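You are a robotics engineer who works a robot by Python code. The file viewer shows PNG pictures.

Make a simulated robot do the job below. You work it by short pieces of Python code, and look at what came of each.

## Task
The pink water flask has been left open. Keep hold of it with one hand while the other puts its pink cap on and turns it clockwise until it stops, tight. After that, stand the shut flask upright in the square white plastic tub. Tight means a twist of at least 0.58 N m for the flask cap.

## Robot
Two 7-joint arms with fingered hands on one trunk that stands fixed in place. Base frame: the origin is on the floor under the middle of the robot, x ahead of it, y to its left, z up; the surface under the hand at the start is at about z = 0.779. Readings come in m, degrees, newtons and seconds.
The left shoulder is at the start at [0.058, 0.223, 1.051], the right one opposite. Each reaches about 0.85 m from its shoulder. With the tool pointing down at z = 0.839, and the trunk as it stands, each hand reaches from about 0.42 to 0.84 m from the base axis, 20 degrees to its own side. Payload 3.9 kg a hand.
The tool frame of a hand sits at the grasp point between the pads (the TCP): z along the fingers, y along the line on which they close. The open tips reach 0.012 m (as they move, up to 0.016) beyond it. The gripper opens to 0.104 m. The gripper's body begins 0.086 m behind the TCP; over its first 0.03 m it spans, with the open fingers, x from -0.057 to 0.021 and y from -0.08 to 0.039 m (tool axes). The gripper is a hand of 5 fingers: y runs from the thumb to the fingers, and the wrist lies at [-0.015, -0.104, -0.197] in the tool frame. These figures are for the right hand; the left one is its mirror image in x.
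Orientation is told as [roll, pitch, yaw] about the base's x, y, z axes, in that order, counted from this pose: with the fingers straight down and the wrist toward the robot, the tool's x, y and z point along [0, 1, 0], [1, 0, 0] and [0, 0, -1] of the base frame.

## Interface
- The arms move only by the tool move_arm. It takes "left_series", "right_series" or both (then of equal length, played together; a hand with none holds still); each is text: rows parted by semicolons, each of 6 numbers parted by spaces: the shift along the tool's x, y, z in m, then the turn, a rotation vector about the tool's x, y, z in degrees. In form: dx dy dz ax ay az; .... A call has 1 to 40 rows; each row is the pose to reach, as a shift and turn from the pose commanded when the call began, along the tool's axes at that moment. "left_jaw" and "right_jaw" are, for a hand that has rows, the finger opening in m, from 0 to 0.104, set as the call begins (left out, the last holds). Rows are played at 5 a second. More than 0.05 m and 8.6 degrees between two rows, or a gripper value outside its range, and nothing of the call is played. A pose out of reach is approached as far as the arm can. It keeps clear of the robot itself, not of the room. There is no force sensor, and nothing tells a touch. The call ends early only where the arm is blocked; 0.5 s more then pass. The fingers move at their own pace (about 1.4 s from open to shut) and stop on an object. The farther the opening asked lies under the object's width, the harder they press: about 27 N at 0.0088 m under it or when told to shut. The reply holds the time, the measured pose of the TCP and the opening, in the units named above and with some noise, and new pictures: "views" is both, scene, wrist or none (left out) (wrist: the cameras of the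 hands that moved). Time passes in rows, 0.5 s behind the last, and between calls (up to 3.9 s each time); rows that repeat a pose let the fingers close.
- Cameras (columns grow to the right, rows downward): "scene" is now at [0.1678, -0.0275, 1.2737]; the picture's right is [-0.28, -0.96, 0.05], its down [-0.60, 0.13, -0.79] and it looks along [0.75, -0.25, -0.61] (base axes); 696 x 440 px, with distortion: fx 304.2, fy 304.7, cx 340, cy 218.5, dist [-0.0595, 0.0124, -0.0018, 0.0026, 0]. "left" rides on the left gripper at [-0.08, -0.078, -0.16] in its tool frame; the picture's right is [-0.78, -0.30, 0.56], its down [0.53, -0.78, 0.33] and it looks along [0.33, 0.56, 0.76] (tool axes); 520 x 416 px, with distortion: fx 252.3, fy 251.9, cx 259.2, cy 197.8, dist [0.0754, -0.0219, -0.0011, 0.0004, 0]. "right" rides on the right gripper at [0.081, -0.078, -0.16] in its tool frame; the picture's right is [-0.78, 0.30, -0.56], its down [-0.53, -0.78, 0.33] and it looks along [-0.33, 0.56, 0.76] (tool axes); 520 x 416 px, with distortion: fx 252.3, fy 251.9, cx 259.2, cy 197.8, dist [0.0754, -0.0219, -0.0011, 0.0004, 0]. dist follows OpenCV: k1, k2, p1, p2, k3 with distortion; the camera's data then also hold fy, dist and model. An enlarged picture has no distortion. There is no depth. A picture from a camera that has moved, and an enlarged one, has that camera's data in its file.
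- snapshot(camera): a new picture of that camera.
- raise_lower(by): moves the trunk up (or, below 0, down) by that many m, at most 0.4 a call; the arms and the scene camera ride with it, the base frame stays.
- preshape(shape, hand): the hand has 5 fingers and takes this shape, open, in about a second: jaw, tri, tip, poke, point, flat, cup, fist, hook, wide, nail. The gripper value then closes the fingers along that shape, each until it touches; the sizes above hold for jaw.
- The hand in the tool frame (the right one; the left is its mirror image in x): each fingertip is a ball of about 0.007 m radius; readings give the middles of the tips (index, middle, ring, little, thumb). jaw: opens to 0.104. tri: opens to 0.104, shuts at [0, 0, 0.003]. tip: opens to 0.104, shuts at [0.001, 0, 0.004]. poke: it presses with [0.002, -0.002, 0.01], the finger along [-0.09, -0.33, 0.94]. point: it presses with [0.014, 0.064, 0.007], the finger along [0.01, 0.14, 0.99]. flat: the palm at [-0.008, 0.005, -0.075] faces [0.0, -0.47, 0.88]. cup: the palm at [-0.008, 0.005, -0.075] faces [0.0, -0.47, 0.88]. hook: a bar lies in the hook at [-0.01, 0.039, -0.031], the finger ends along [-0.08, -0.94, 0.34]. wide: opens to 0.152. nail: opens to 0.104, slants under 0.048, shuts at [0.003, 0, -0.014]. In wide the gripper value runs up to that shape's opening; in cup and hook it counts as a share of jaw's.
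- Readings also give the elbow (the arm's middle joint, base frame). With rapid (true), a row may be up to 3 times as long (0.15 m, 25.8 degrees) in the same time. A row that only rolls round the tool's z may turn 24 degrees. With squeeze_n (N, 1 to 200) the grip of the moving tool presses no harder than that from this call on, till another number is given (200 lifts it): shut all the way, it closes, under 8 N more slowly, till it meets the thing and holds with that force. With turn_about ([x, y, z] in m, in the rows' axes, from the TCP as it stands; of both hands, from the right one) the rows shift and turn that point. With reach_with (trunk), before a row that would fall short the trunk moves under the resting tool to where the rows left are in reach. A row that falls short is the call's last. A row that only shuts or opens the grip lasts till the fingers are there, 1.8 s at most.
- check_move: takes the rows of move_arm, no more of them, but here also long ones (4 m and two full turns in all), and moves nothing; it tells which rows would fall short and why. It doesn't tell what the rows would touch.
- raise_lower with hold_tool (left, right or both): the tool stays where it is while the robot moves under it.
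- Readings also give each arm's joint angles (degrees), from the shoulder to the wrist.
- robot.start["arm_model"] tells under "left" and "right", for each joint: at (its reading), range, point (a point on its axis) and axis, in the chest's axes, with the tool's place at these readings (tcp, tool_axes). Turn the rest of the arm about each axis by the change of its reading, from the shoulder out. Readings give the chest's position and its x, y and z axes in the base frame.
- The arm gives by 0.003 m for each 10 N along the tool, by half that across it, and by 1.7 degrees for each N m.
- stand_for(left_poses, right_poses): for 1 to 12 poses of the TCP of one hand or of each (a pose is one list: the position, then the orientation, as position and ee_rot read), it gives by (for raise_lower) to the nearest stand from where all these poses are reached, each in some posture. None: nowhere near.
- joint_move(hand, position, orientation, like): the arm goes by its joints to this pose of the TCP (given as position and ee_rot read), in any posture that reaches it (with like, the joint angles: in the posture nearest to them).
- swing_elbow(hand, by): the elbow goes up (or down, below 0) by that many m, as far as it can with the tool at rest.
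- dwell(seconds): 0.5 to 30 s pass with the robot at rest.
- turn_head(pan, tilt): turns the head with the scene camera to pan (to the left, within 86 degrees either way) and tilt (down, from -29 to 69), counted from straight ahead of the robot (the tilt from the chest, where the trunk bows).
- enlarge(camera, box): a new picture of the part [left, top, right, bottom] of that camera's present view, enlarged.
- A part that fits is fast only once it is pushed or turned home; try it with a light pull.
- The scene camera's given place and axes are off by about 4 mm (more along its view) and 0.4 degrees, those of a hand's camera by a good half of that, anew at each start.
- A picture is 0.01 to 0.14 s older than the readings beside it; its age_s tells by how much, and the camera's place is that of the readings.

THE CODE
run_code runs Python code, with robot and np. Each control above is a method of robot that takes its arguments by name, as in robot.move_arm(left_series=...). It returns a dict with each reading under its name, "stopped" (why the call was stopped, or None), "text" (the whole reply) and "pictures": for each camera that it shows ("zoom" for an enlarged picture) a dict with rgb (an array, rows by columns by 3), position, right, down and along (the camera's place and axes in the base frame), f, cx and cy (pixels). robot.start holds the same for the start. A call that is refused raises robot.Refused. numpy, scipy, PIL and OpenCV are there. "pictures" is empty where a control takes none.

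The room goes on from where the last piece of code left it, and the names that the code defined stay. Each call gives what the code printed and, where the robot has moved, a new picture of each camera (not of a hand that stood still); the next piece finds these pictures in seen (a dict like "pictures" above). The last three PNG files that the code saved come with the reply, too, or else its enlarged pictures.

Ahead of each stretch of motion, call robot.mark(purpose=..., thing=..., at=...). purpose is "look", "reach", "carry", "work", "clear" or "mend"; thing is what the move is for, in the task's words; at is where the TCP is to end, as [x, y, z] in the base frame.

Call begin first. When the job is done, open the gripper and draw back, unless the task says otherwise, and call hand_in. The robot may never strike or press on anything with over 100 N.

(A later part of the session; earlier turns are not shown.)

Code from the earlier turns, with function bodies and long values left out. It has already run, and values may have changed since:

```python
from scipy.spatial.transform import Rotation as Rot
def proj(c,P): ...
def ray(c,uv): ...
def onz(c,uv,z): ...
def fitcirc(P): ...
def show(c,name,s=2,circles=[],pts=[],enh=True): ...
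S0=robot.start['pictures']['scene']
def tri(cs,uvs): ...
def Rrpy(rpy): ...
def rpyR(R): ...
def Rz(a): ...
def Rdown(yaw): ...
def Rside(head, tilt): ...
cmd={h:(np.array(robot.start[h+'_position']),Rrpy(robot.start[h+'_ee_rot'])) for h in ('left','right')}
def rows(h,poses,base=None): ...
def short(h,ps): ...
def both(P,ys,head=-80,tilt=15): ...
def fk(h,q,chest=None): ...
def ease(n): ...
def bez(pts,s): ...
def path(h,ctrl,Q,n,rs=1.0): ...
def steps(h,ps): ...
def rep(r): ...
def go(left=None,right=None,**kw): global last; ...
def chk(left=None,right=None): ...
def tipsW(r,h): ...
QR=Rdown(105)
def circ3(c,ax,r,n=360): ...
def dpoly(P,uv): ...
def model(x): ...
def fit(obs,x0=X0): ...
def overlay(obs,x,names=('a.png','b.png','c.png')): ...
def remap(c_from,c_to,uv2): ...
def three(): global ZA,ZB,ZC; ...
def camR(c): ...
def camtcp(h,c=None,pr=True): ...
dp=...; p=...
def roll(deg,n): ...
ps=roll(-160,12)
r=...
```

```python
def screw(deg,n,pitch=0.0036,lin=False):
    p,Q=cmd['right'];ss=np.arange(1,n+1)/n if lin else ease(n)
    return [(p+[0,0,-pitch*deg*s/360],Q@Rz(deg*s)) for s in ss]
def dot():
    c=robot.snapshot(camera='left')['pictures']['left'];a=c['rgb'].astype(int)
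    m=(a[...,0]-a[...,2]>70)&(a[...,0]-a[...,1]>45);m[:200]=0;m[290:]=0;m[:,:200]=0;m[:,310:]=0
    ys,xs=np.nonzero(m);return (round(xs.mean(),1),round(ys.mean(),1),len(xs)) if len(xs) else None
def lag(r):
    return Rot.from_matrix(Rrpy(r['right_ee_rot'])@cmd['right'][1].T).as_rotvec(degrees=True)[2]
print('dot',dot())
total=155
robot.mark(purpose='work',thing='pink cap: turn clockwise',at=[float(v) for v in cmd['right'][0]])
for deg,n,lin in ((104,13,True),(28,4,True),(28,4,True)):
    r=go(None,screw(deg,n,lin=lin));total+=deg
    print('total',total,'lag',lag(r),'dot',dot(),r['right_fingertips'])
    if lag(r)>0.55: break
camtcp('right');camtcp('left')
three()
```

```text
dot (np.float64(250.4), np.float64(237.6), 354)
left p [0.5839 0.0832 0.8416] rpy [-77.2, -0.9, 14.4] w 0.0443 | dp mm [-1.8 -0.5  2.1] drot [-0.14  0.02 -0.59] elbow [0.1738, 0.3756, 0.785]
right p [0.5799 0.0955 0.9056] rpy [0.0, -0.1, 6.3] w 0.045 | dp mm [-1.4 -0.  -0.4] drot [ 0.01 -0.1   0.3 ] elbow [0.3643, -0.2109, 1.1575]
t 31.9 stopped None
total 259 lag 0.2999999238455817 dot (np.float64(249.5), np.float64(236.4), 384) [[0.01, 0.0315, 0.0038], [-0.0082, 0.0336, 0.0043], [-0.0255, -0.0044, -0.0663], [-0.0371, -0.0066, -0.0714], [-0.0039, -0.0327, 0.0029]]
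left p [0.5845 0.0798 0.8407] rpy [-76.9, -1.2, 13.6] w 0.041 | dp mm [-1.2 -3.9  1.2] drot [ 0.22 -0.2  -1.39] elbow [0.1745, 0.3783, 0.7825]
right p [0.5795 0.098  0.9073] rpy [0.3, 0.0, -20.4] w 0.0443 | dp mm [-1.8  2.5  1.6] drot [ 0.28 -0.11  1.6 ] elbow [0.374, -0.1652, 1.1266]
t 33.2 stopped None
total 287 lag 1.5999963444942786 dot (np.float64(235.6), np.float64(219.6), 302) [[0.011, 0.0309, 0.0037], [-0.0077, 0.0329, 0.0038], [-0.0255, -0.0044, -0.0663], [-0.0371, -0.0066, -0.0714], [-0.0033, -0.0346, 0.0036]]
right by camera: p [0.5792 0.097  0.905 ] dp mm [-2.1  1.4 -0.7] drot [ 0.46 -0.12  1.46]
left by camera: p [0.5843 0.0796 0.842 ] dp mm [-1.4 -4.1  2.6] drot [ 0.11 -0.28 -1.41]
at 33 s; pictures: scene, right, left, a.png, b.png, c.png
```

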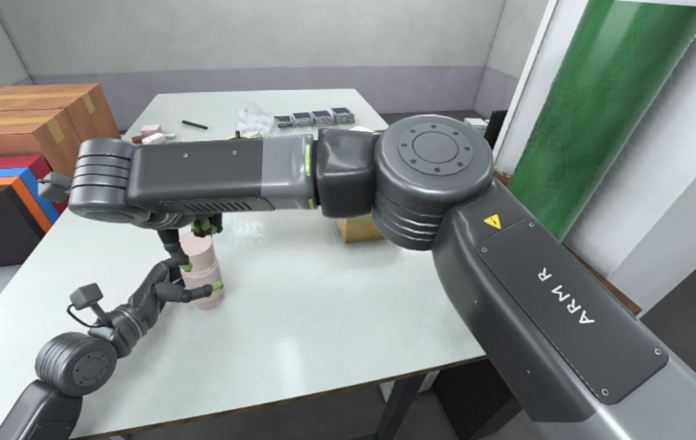

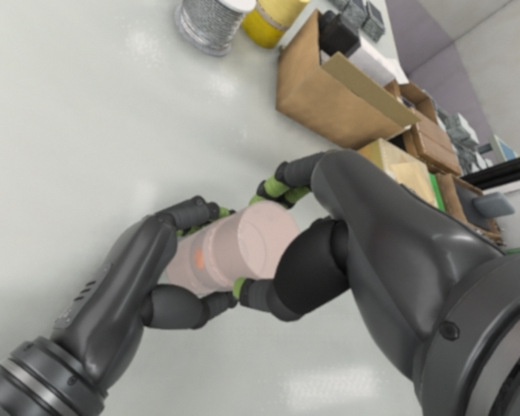

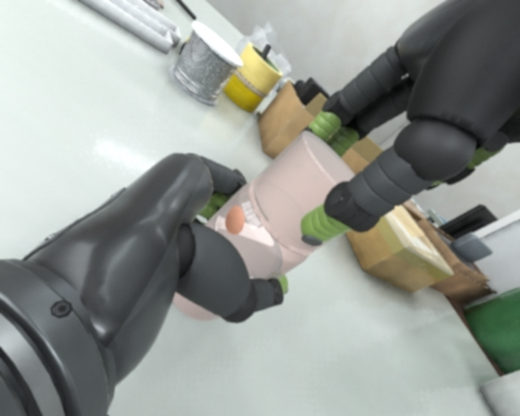

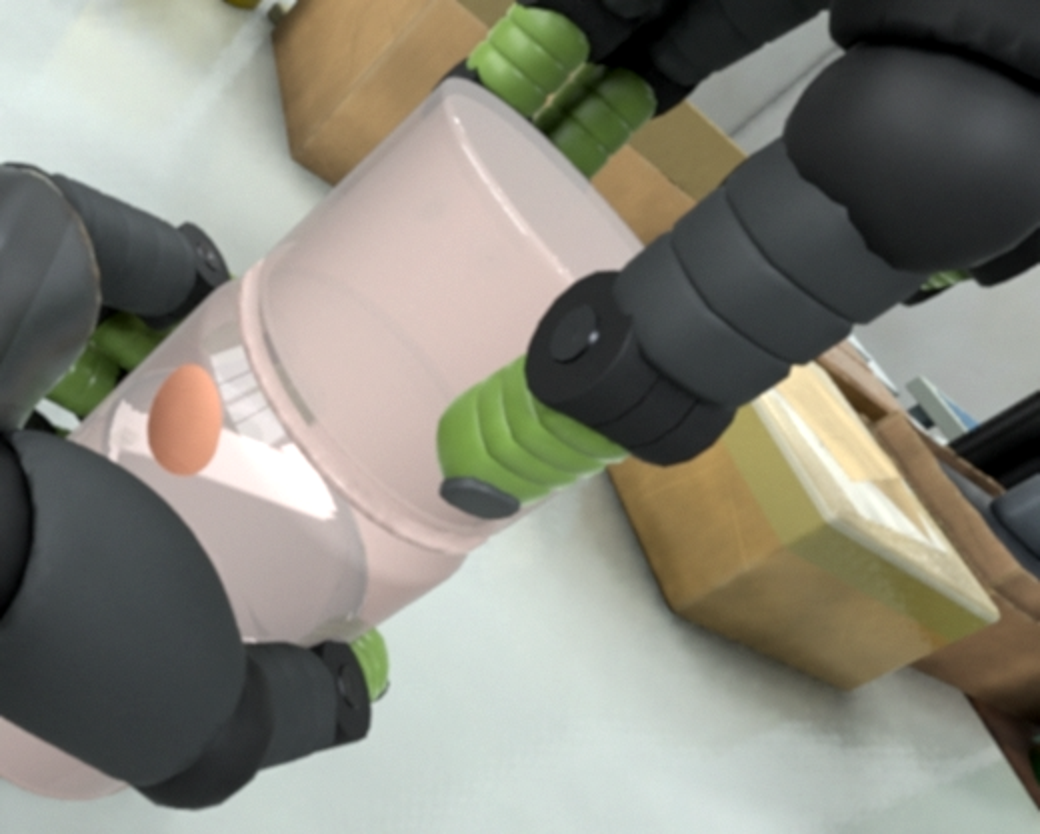

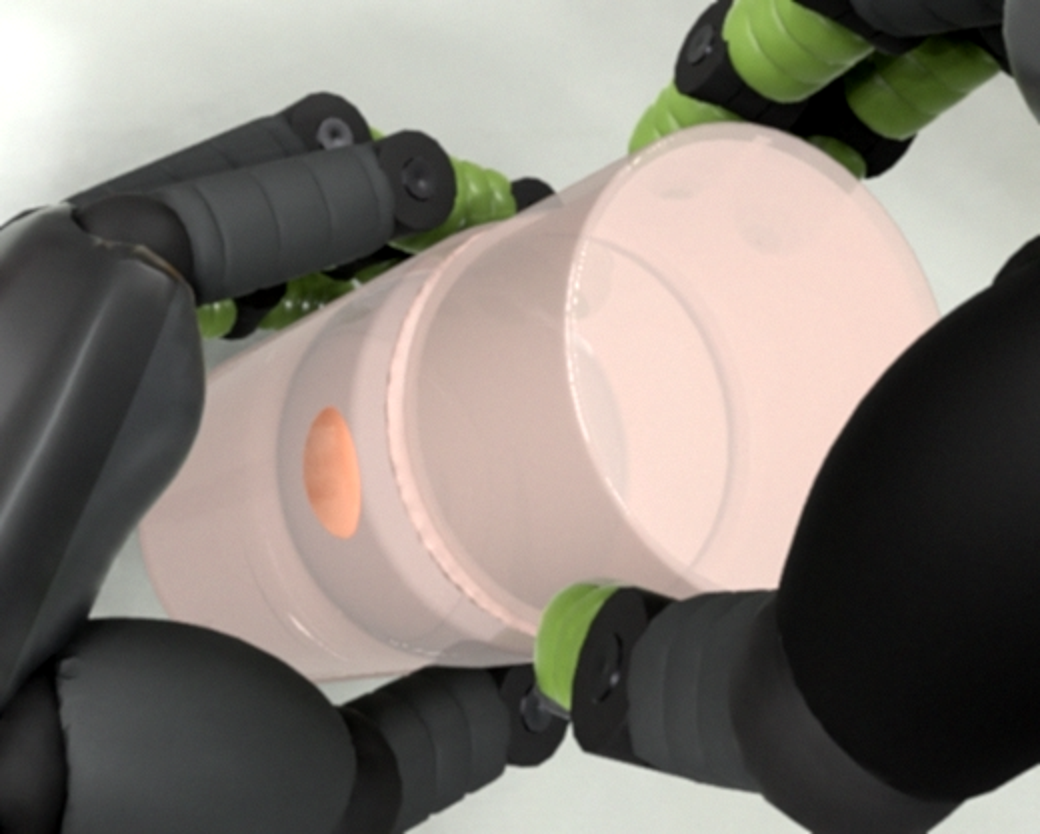

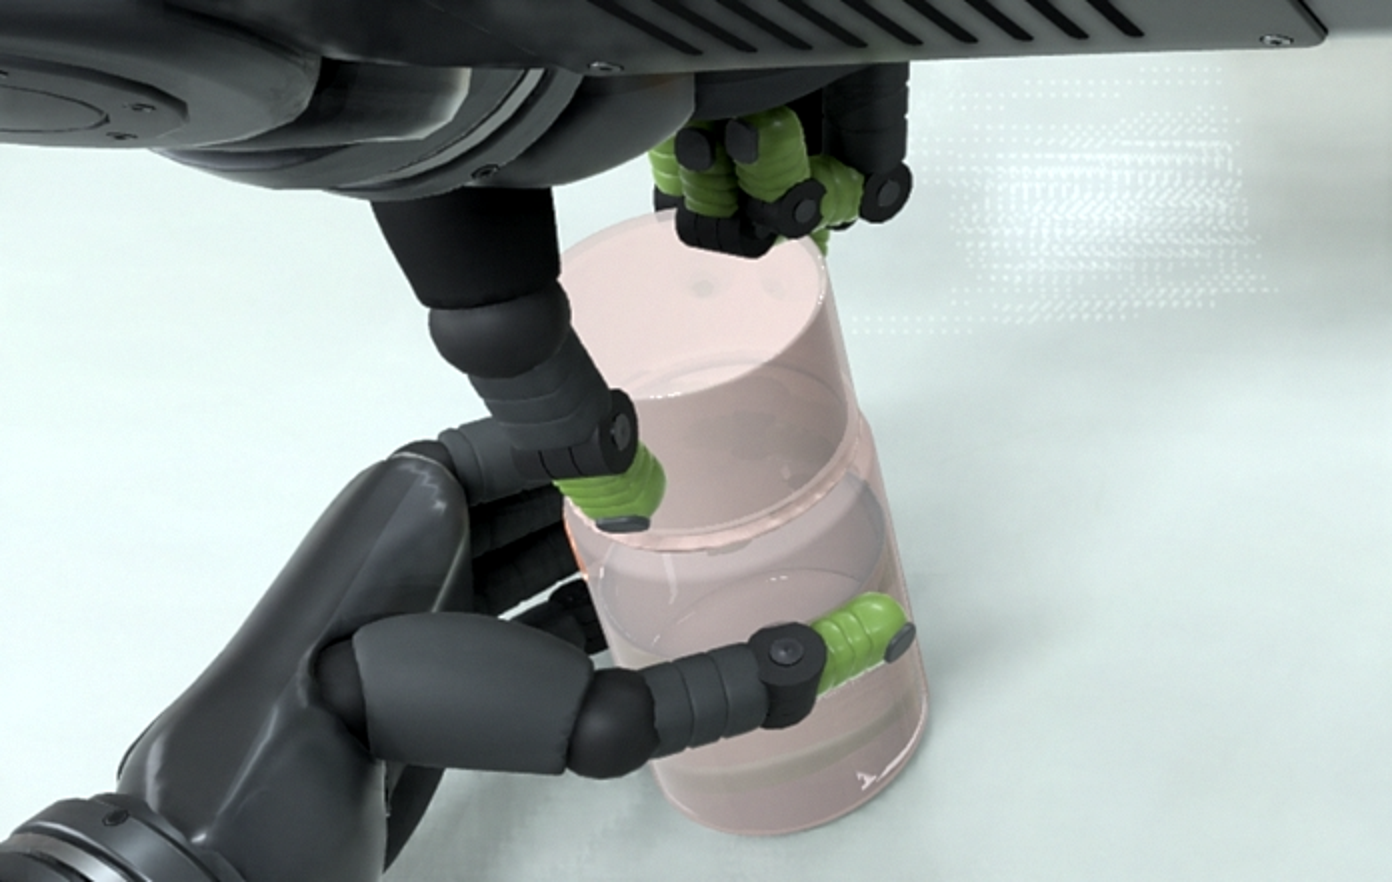

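```python
print('shelf/wall',onz(S0,[(640,312),(607,277),(560,250),(492,235),(545,256)],0.79))
T=np.array([0.444,-0.470])
p0=cmd['right'][0].copy()
print(p0,rpyR(cmd['right'][1]))
for yaw in (-22,0,20,40):
    top=np.array([T[0],T[1],1.0])
    pr=path('right',[p0+[0,0,0.09],p0+[-0.03,-0.08,0.14],[0.47,-0.30,1.04],top+[0,0.0,0.06],top],Rdown(yaw),26)
    pr2=pr+[(np.array([T[0],T[1],z]),Rdown(yaw)) for z in (0.96,0.93,0.905,0.95,0.99)]
    print(yaw);chk(None,pr2)
for p,Q in pr: print(p,'flask foot z',round(p[2]-0.127,3))
```

```text
shelf/wall [[ 0.3283 -0.7328  0.79  ]
 [ 0.4203 -0.7545  0.79  ]
 [ 0.5212 -0.718   0.79  ]
 [ 0.6119 -0.5827  0.79  ]
 [ 0.5138 -0.6619  0.79  ]]
[0.5813 0.0955 0.9057] [  0.   0. -22.]
-22
R steps (np.float64(0.04824006304208986), np.float64(4.25621356973773e-15))
every row is in reach
0
R steps (np.float64(0.04824006304208986), np.float64(1.1282051282051326))
every row is in reach
20
R steps (np.float64(0.04824006304208986), np.float64(2.1538461538461617))
every row is in reach
40
R steps (np.float64(0.04824006304208986), np.float64(3.1794871794871886))
every row is in reach
[0.5813 0.0955 0.9074] flask foot z 0.78
[0.5812 0.0953 0.9127] flask foot z 0.786
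[0.5809 0.0945 0.9211] flask foot z 0.794
[0.5801 0.092  0.9325] flask foot z 0.805
[0.5782 0.0865 0.9461] flask foot z 0.819
[0.5749 0.076  0.9613] flask foot z 0.834
[0.5695 0.0583 0.9769] flask foot z 0.85
[0.5625 0.0343 0.9908] flask foot z 0.864
[0.554  0.0044 1.0026] flask foot z 0.876
[ 0.5444 -0.0308  1.0126] flask foot z 0.886
[ 0.5339 -0.0704  1.0208] flask foot z 0.894
[ 0.5228 -0.1135  1.0274] flask foot z 0.9
[ 0.5114 -0.1591  1.0325] flask foot z 0.906
[ 0.5001 -0.2058  1.0363] flask foot z 0.909
[ 0.4891 -0.2525  1.0387] flask foot z 0.912
[ 0.4789 -0.2976  1.0398] flask foot z 0.913
[ 0.4696 -0.3399  1.0396] flask foot z 0.913
[ 0.4615 -0.3782  1.0378] flask foot z 0.911
[ 0.4548 -0.4111  1.0344] flask foot z 0.907
[ 0.4498 -0.4371  1.0291] flask foot z 0.902
[ 0.4467 -0.4539  1.0227] flask foot z 0.896
[ 0.4451 -0.4633  1.016 ] flask foot z 0.889
[ 0.4443 -0.4679  1.0097] flask foot z 0.883
[ 0.4441 -0.4696  1.0045] flask foot z 0.878
[ 0.444  -0.47    1.0012] flask foot z 0.874
[ 0.444 -0.47   1.   ] flask foot z 0.873
at 33 s; pictures: scene
```

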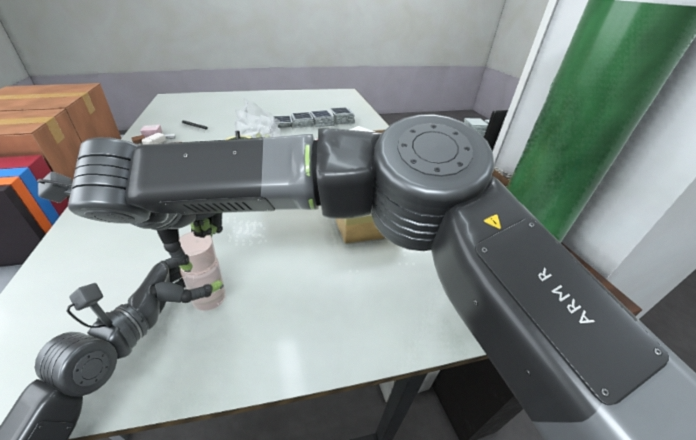

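```python
robot.mark(purpose='clear',thing='pink water flask (left hand lets go)',at=[float(v) for v in cmd['left'][0]])
r=go([cmd['left']],None,left_jaw=0.104)
print(r['right_fingertips'])
Q=Rdown(-22)
top=np.array([T[0],T[1],0.99])
pr=path('right',[p0+[0,0,0.09],p0+[-0.03,-0.08,0.14],[0.47,-0.32,1.045],top+[0,0.0,0.07],top],Q,30)
QLn=cmd['left'][1];back=cmd['left'][0]-0.11*QLn[:,2]+[0,0,0.02]
pl=path('left',[cmd['left'][0]-0.07*QLn[:,2],back],QLn,9)
pl=pl+[pl[-1]]*(len(pr)-len(pl))
print([ (round(p[1],3),round(p[2]-0.127,3)) for p,_ in pr[16:]])
if r['left_grip_width']>0.095 and r['right_grip_width']<0.05 and chk(pl,pr):
    robot.mark(purpose='carry',thing='shut pink water flask to the square white plastic tub',at=[float(T[0]),float(T[1]),0.909])
    r=go(pl,pr)
    camtcp('right');print(r['right_fingertips'])
    ZB=robot.enlarge(camera='right',box=[80,140,360,380])['pictures']['zoom']
    ZC=robot.enlarge(camera='scene',box=[440,170,640,350])['pictures']['zoom']
    show(ZB,'a.png',enh=False);show(ZC,'b.png',enh=False)
```

```text
left p [0.5848 0.0851 0.841 ] rpy [-77.2, -0.7, 15.0] w 0.1027 | dp mm [-0.9  1.4  1.5] drot [-0.2   0.21  0.01] elbow [0.1727, 0.378, 0.7794]
right p [0.5806 0.0933 0.9075] rpy [0.1, 0.2, -22.2] w 0.0445 | dp mm [-0.7 -2.2  1.8] drot [ 0.17  0.15 -0.2 ] elbow [0.37, -0.1654, 1.1259]
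t 35.0 stopped None
[[0.0079, 0.0315, 0.0038], [-0.0097, 0.0319, 0.0039], [-0.0255, -0.0044, -0.0663], [-0.0371, -0.0066, -0.0714], [0.0015, -0.0349, 0.0028]]
[(np.float64(-0.247), np.float64(0.912)), (np.float64(-0.287), np.float64(0.913)), (np.float64(-0.324), np.float64(0.913)), (np.float64(-0.359), np.float64(0.912)), (np.float64(-0.39), np.float64(0.909)), (np.float64(-0.417), np.float64(0.905)), (np.float64(-0.438), np.float64(0.899)), (np.float64(-0.453), np.float64(0.892)), (np.float64(-0.462), np.float64(0.885)), (np.float64(-0.467), np.float64(0.878)), (np.float64(-0.469), np.float64(0.872)), (np.float64(-0.47), np.float64(0.867)), (np.float64(-0.47), np.float64(0.864)), (np.float64(-0.47), np.float64(0.863))]
L steps (np.float64(0.018961756752056635), np.float64(0.0))
R steps (np.float64(0.04222696160460988), np.float64(4.25621356973773e-15))
every row is in reach
left p [0.5569 0.1885 0.8847] rpy [-77.1, -0.8, 15.0] w 0.1027 | dp mm [-0.7  1.3  0.6] drot [-0.07  0.14  0.01] elbow [0.1333, 0.4667, 0.8411]
right p [ 0.4427 -0.4698  0.9913] rpy [0.0, -0.1, -22.1] w 0.045 | dp mm [-1.3  0.2  1.3] drot [-0.04 -0.09 -0.1 ] elbow [0.0841, -0.5528, 1.066]
t 42.6 stopped None
right by camera: p [ 0.4412 -0.4701  0.9896] dp mm [-2.8 -0.1 -0.4] drot [ 0.19  0.08 -0.01]
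[[0.0087, 0.0324, 0.0045], [-0.0097, 0.0319, 0.0039], [-0.0255, -0.0044, -0.0663], [-0.0371, -0.0066, -0.0714], [0.0002, -0.0345, 0.0028]]
at 43 s; pictures: scene, right, left, a.png, b.png
```

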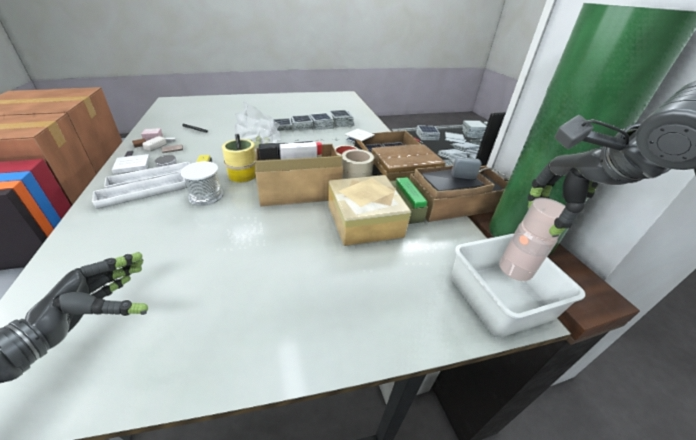

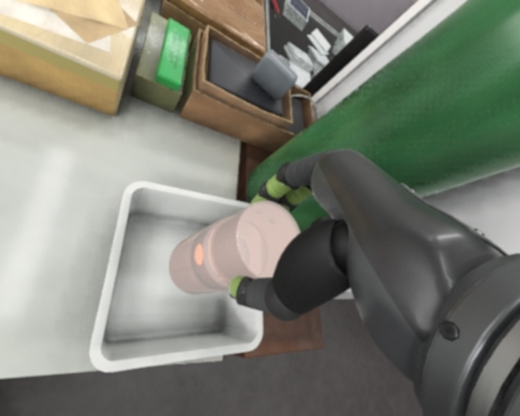

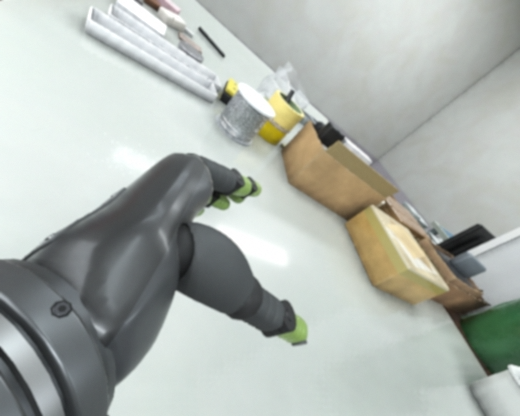

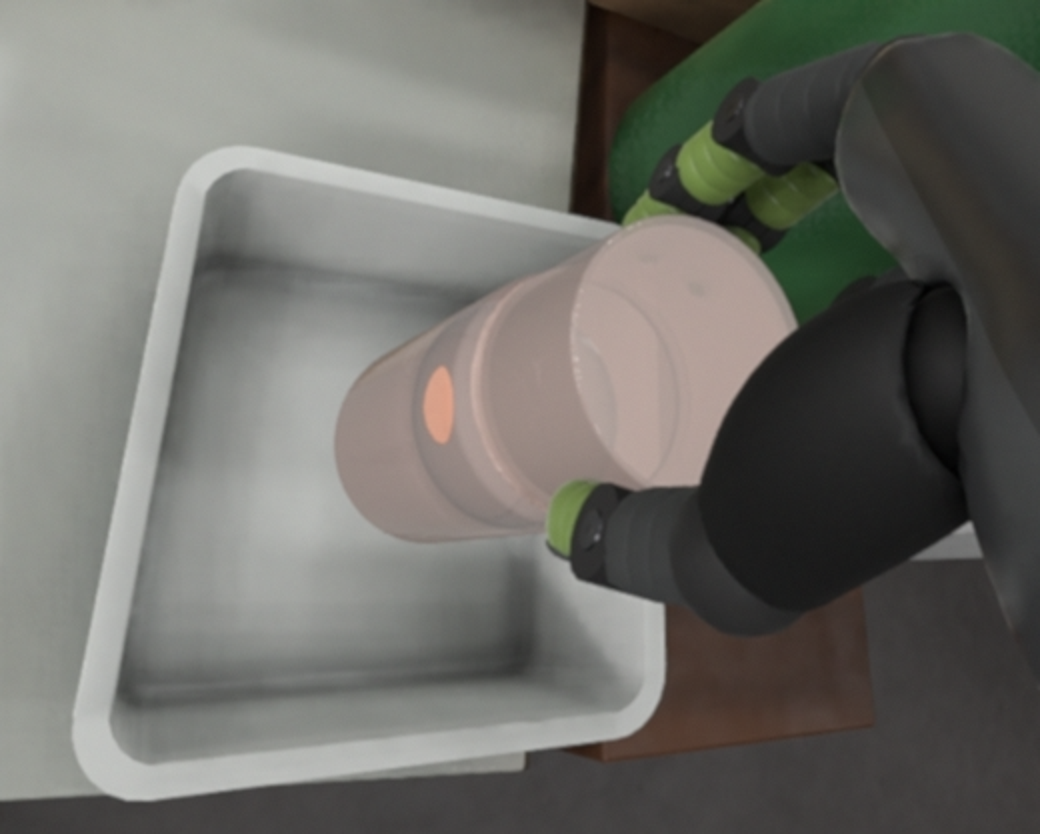

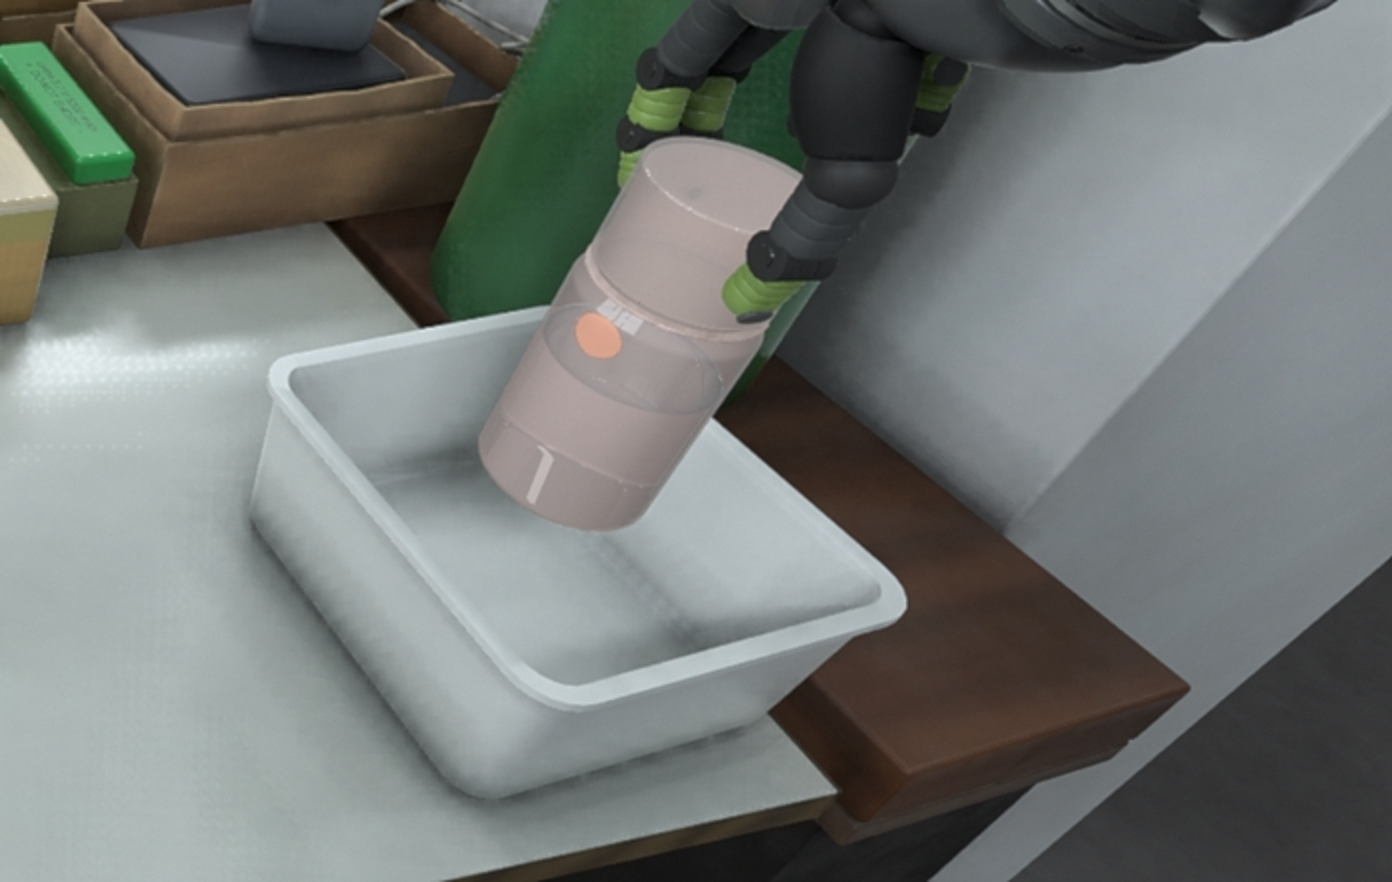

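```python
print('tub rim',onz(ZB,np.array([(205,158),(95,785),(655,725)])/2,0.865))
obs=[(ZB,{'ct':[(571,330),(590,255),(665,215),(740,238),(797,320),(590,410),(640,475)],'base':[(334,440),(352,385),(350,500),(385,530),(430,542)]}),
     (ZC,{'ct':[(640,165),(660,142),(710,139),(770,158),(670,200),(745,229)],'base':[(479,445),(500,485),(550,518),(600,530),(635,520)]})]
for c,d in obs:
    print('cap',fitcirc(onz(c,np.array(d['ct'])/2,0.99+0.0155)),'foot',fitcirc(onz(c,np.array(d['base'])/2,0.99-0.128)))
tgt=np.array([T[0],T[1],0.909])
r=go(None,path('right',[tgt],Q,10))
dp,dr=camtcp('right')
```

```text
tub rim [[ 0.5237 -0.3922  0.865 ]
 [ 0.3572 -0.3952  0.865 ]
 [ 0.3563 -0.5574  0.865 ]]
cap (array([ 0.4438, -0.4753]), np.float64(0.02956366474345563), np.float64(0.00034708791419813244)) foot (array([ 0.4445, -0.474 ]), np.float64(0.03160612251286413), np.float64(0.00018816294699358443))
cap (array([ 0.4486, -0.4845]), np.float64(0.029183724110827456), np.float64(0.0007324903975374886)) foot (array([ 0.4489, -0.4833]), np.float64(0.0312541245339273), np.float64(0.00019916057372526338))
left p [0.5565 0.1892 0.8865] rpy [-77.1, -0.8, 14.9] w 0.1027 | dp mm [-1.1  2.   2.4] drot [-0.07  0.14 -0.09] elbow [0.1333, 0.4667, 0.8411]
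right p [ 0.4439 -0.4688  0.9103] rpy [0.0, -0.2, -22.1] w 0.045 | dp mm [-0.1  1.2  1.3] drot [-0.08 -0.19 -0.1 ] elbow [0.0633, -0.5518, 1.0515]
t 45.5 stopped None
right by camera: p [ 0.4438 -0.4693  0.9097] dp mm [-0.2  0.7  0.7] drot [ 0.15 -0.02  0.08]
at 45 s; pictures: scene, right
```

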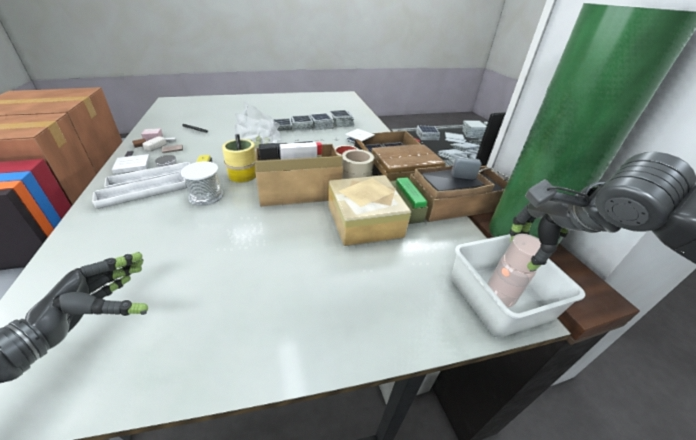

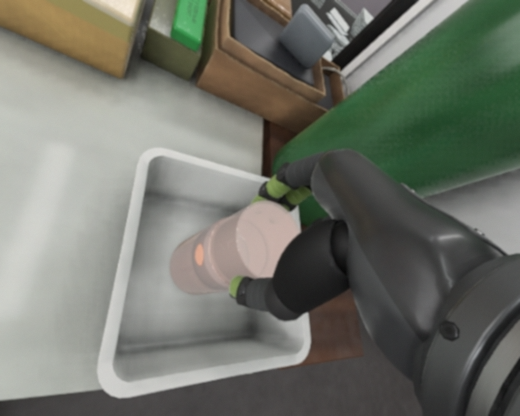

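```python
r=go(None,[(tgt+[0,0,-0.0022],Q)])
dp,dr=camtcp('right')
dz=0.5*(dp[2]+1000*(r['right_position'][2]-cmd['right'][0][2]));print('give',dz)
if dz>1.5:
    up=np.array([T[0]-0.015,T[1]+0.02,1.01])
    robot.mark(purpose='clear',thing='shut pink water flask in the tub',at=[float(v) for v in up])
    r=go(None,[cmd['right']],right_jaw=0.09)
    if r['right_grip_width']>0.08:
        r=go(None,path('right',[cmd['right'][0]+[0,0,0.075],up],Q,8))
    ZB=robot.enlarge(camera='right',box=[80,140,360,380])['pictures']['zoom']
    ZC=robot.enlarge(camera='scene',box=[445,200,595,345])['pictures']['zoom']
    show(ZB,'a.png',enh=False);show(ZC,'b.png',enh=False)
```

```text
left p [0.5563 0.1894 0.8865] rpy [-77.2, -0.8, 14.9] w 0.1027 | dp mm [-1.3  2.2  2.4] drot [-0.17  0.11 -0.09] elbow [0.1333, 0.4667, 0.8411]
right p [ 0.4446 -0.469   0.9085] rpy [-0.1, -0.1, -21.9] w 0.0447 | dp mm [0.6 1.  1.7] drot [-0.13 -0.06  0.1 ] elbow [0.0629, -0.5494, 1.0537]
t 46.0 stopped None
right by camera: p [ 0.4431 -0.4682  0.9091] dp mm [-0.9  1.8  2.3] drot [ 0.1  -0.16  0.1 ]
give 2.0162783047710797
left p [0.5564 0.1891 0.8866] rpy [-77.2, -0.9, 14.9] w 0.1027 | dp mm [-1.2  1.9  2.5] drot [-0.14  0.02 -0.09] elbow [0.1333, 0.4667, 0.8411]
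right p [ 0.4426 -0.4701  0.9081] rpy [0.2, 0.0, -22.0] w 0.0908 | dp mm [-1.4 -0.1  1.3] drot [ 0.19 -0.07 -0.  ] elbow [0.0623, -0.5529, 1.052]
t 47.7 stopped None
left p [0.5564 0.1892 0.8865] rpy [-77.2, -0.8, 14.8] w 0.1027 | dp mm [-1.2  2.   2.4] drot [-0.17  0.11 -0.19] elbow [0.1333, 0.4667, 0.8411]
right p [ 0.428  -0.4505  1.0104] rpy [0.1, -0.1, -22.0] w 0.0908 | dp mm [-1.  -0.5  0.4] drot [ 0.06 -0.13  0.  ] elbow [0.0896, -0.5479, 1.0672]
t 49.6 stopped None
at 50 s; pictures: scene, right, a.png, b.png
```

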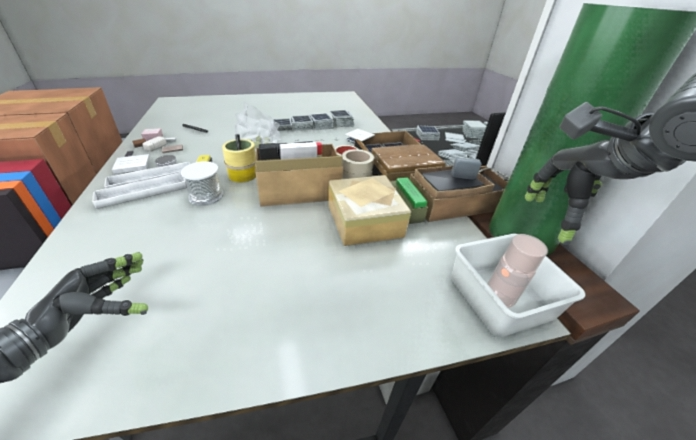

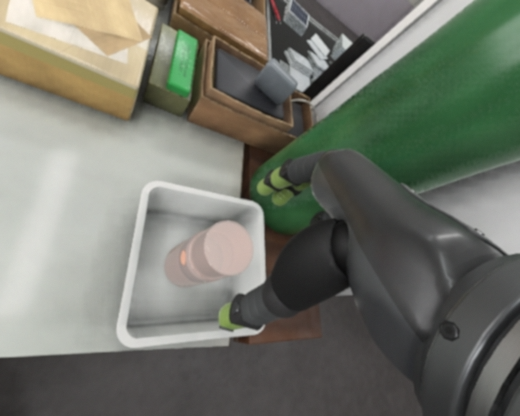

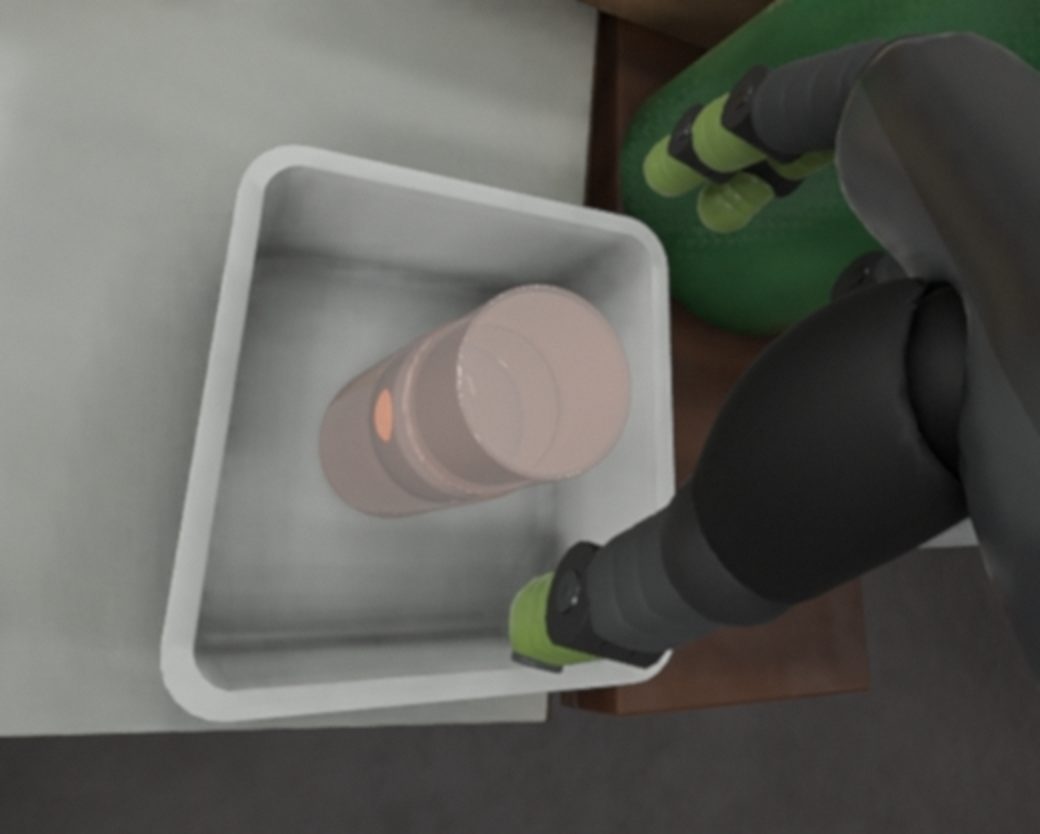

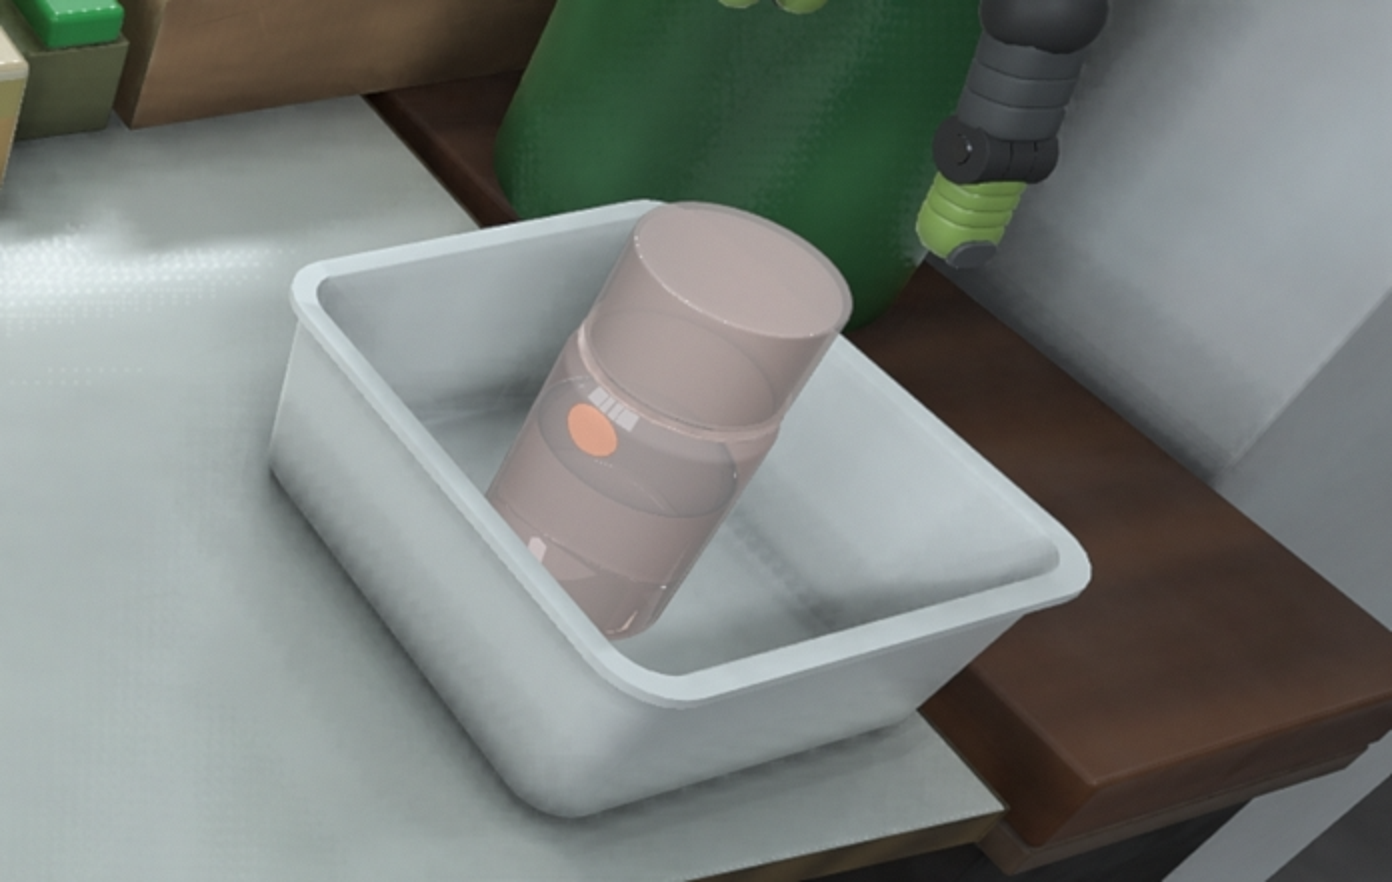

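Request:
hand_in()

```text
Handed in.
```

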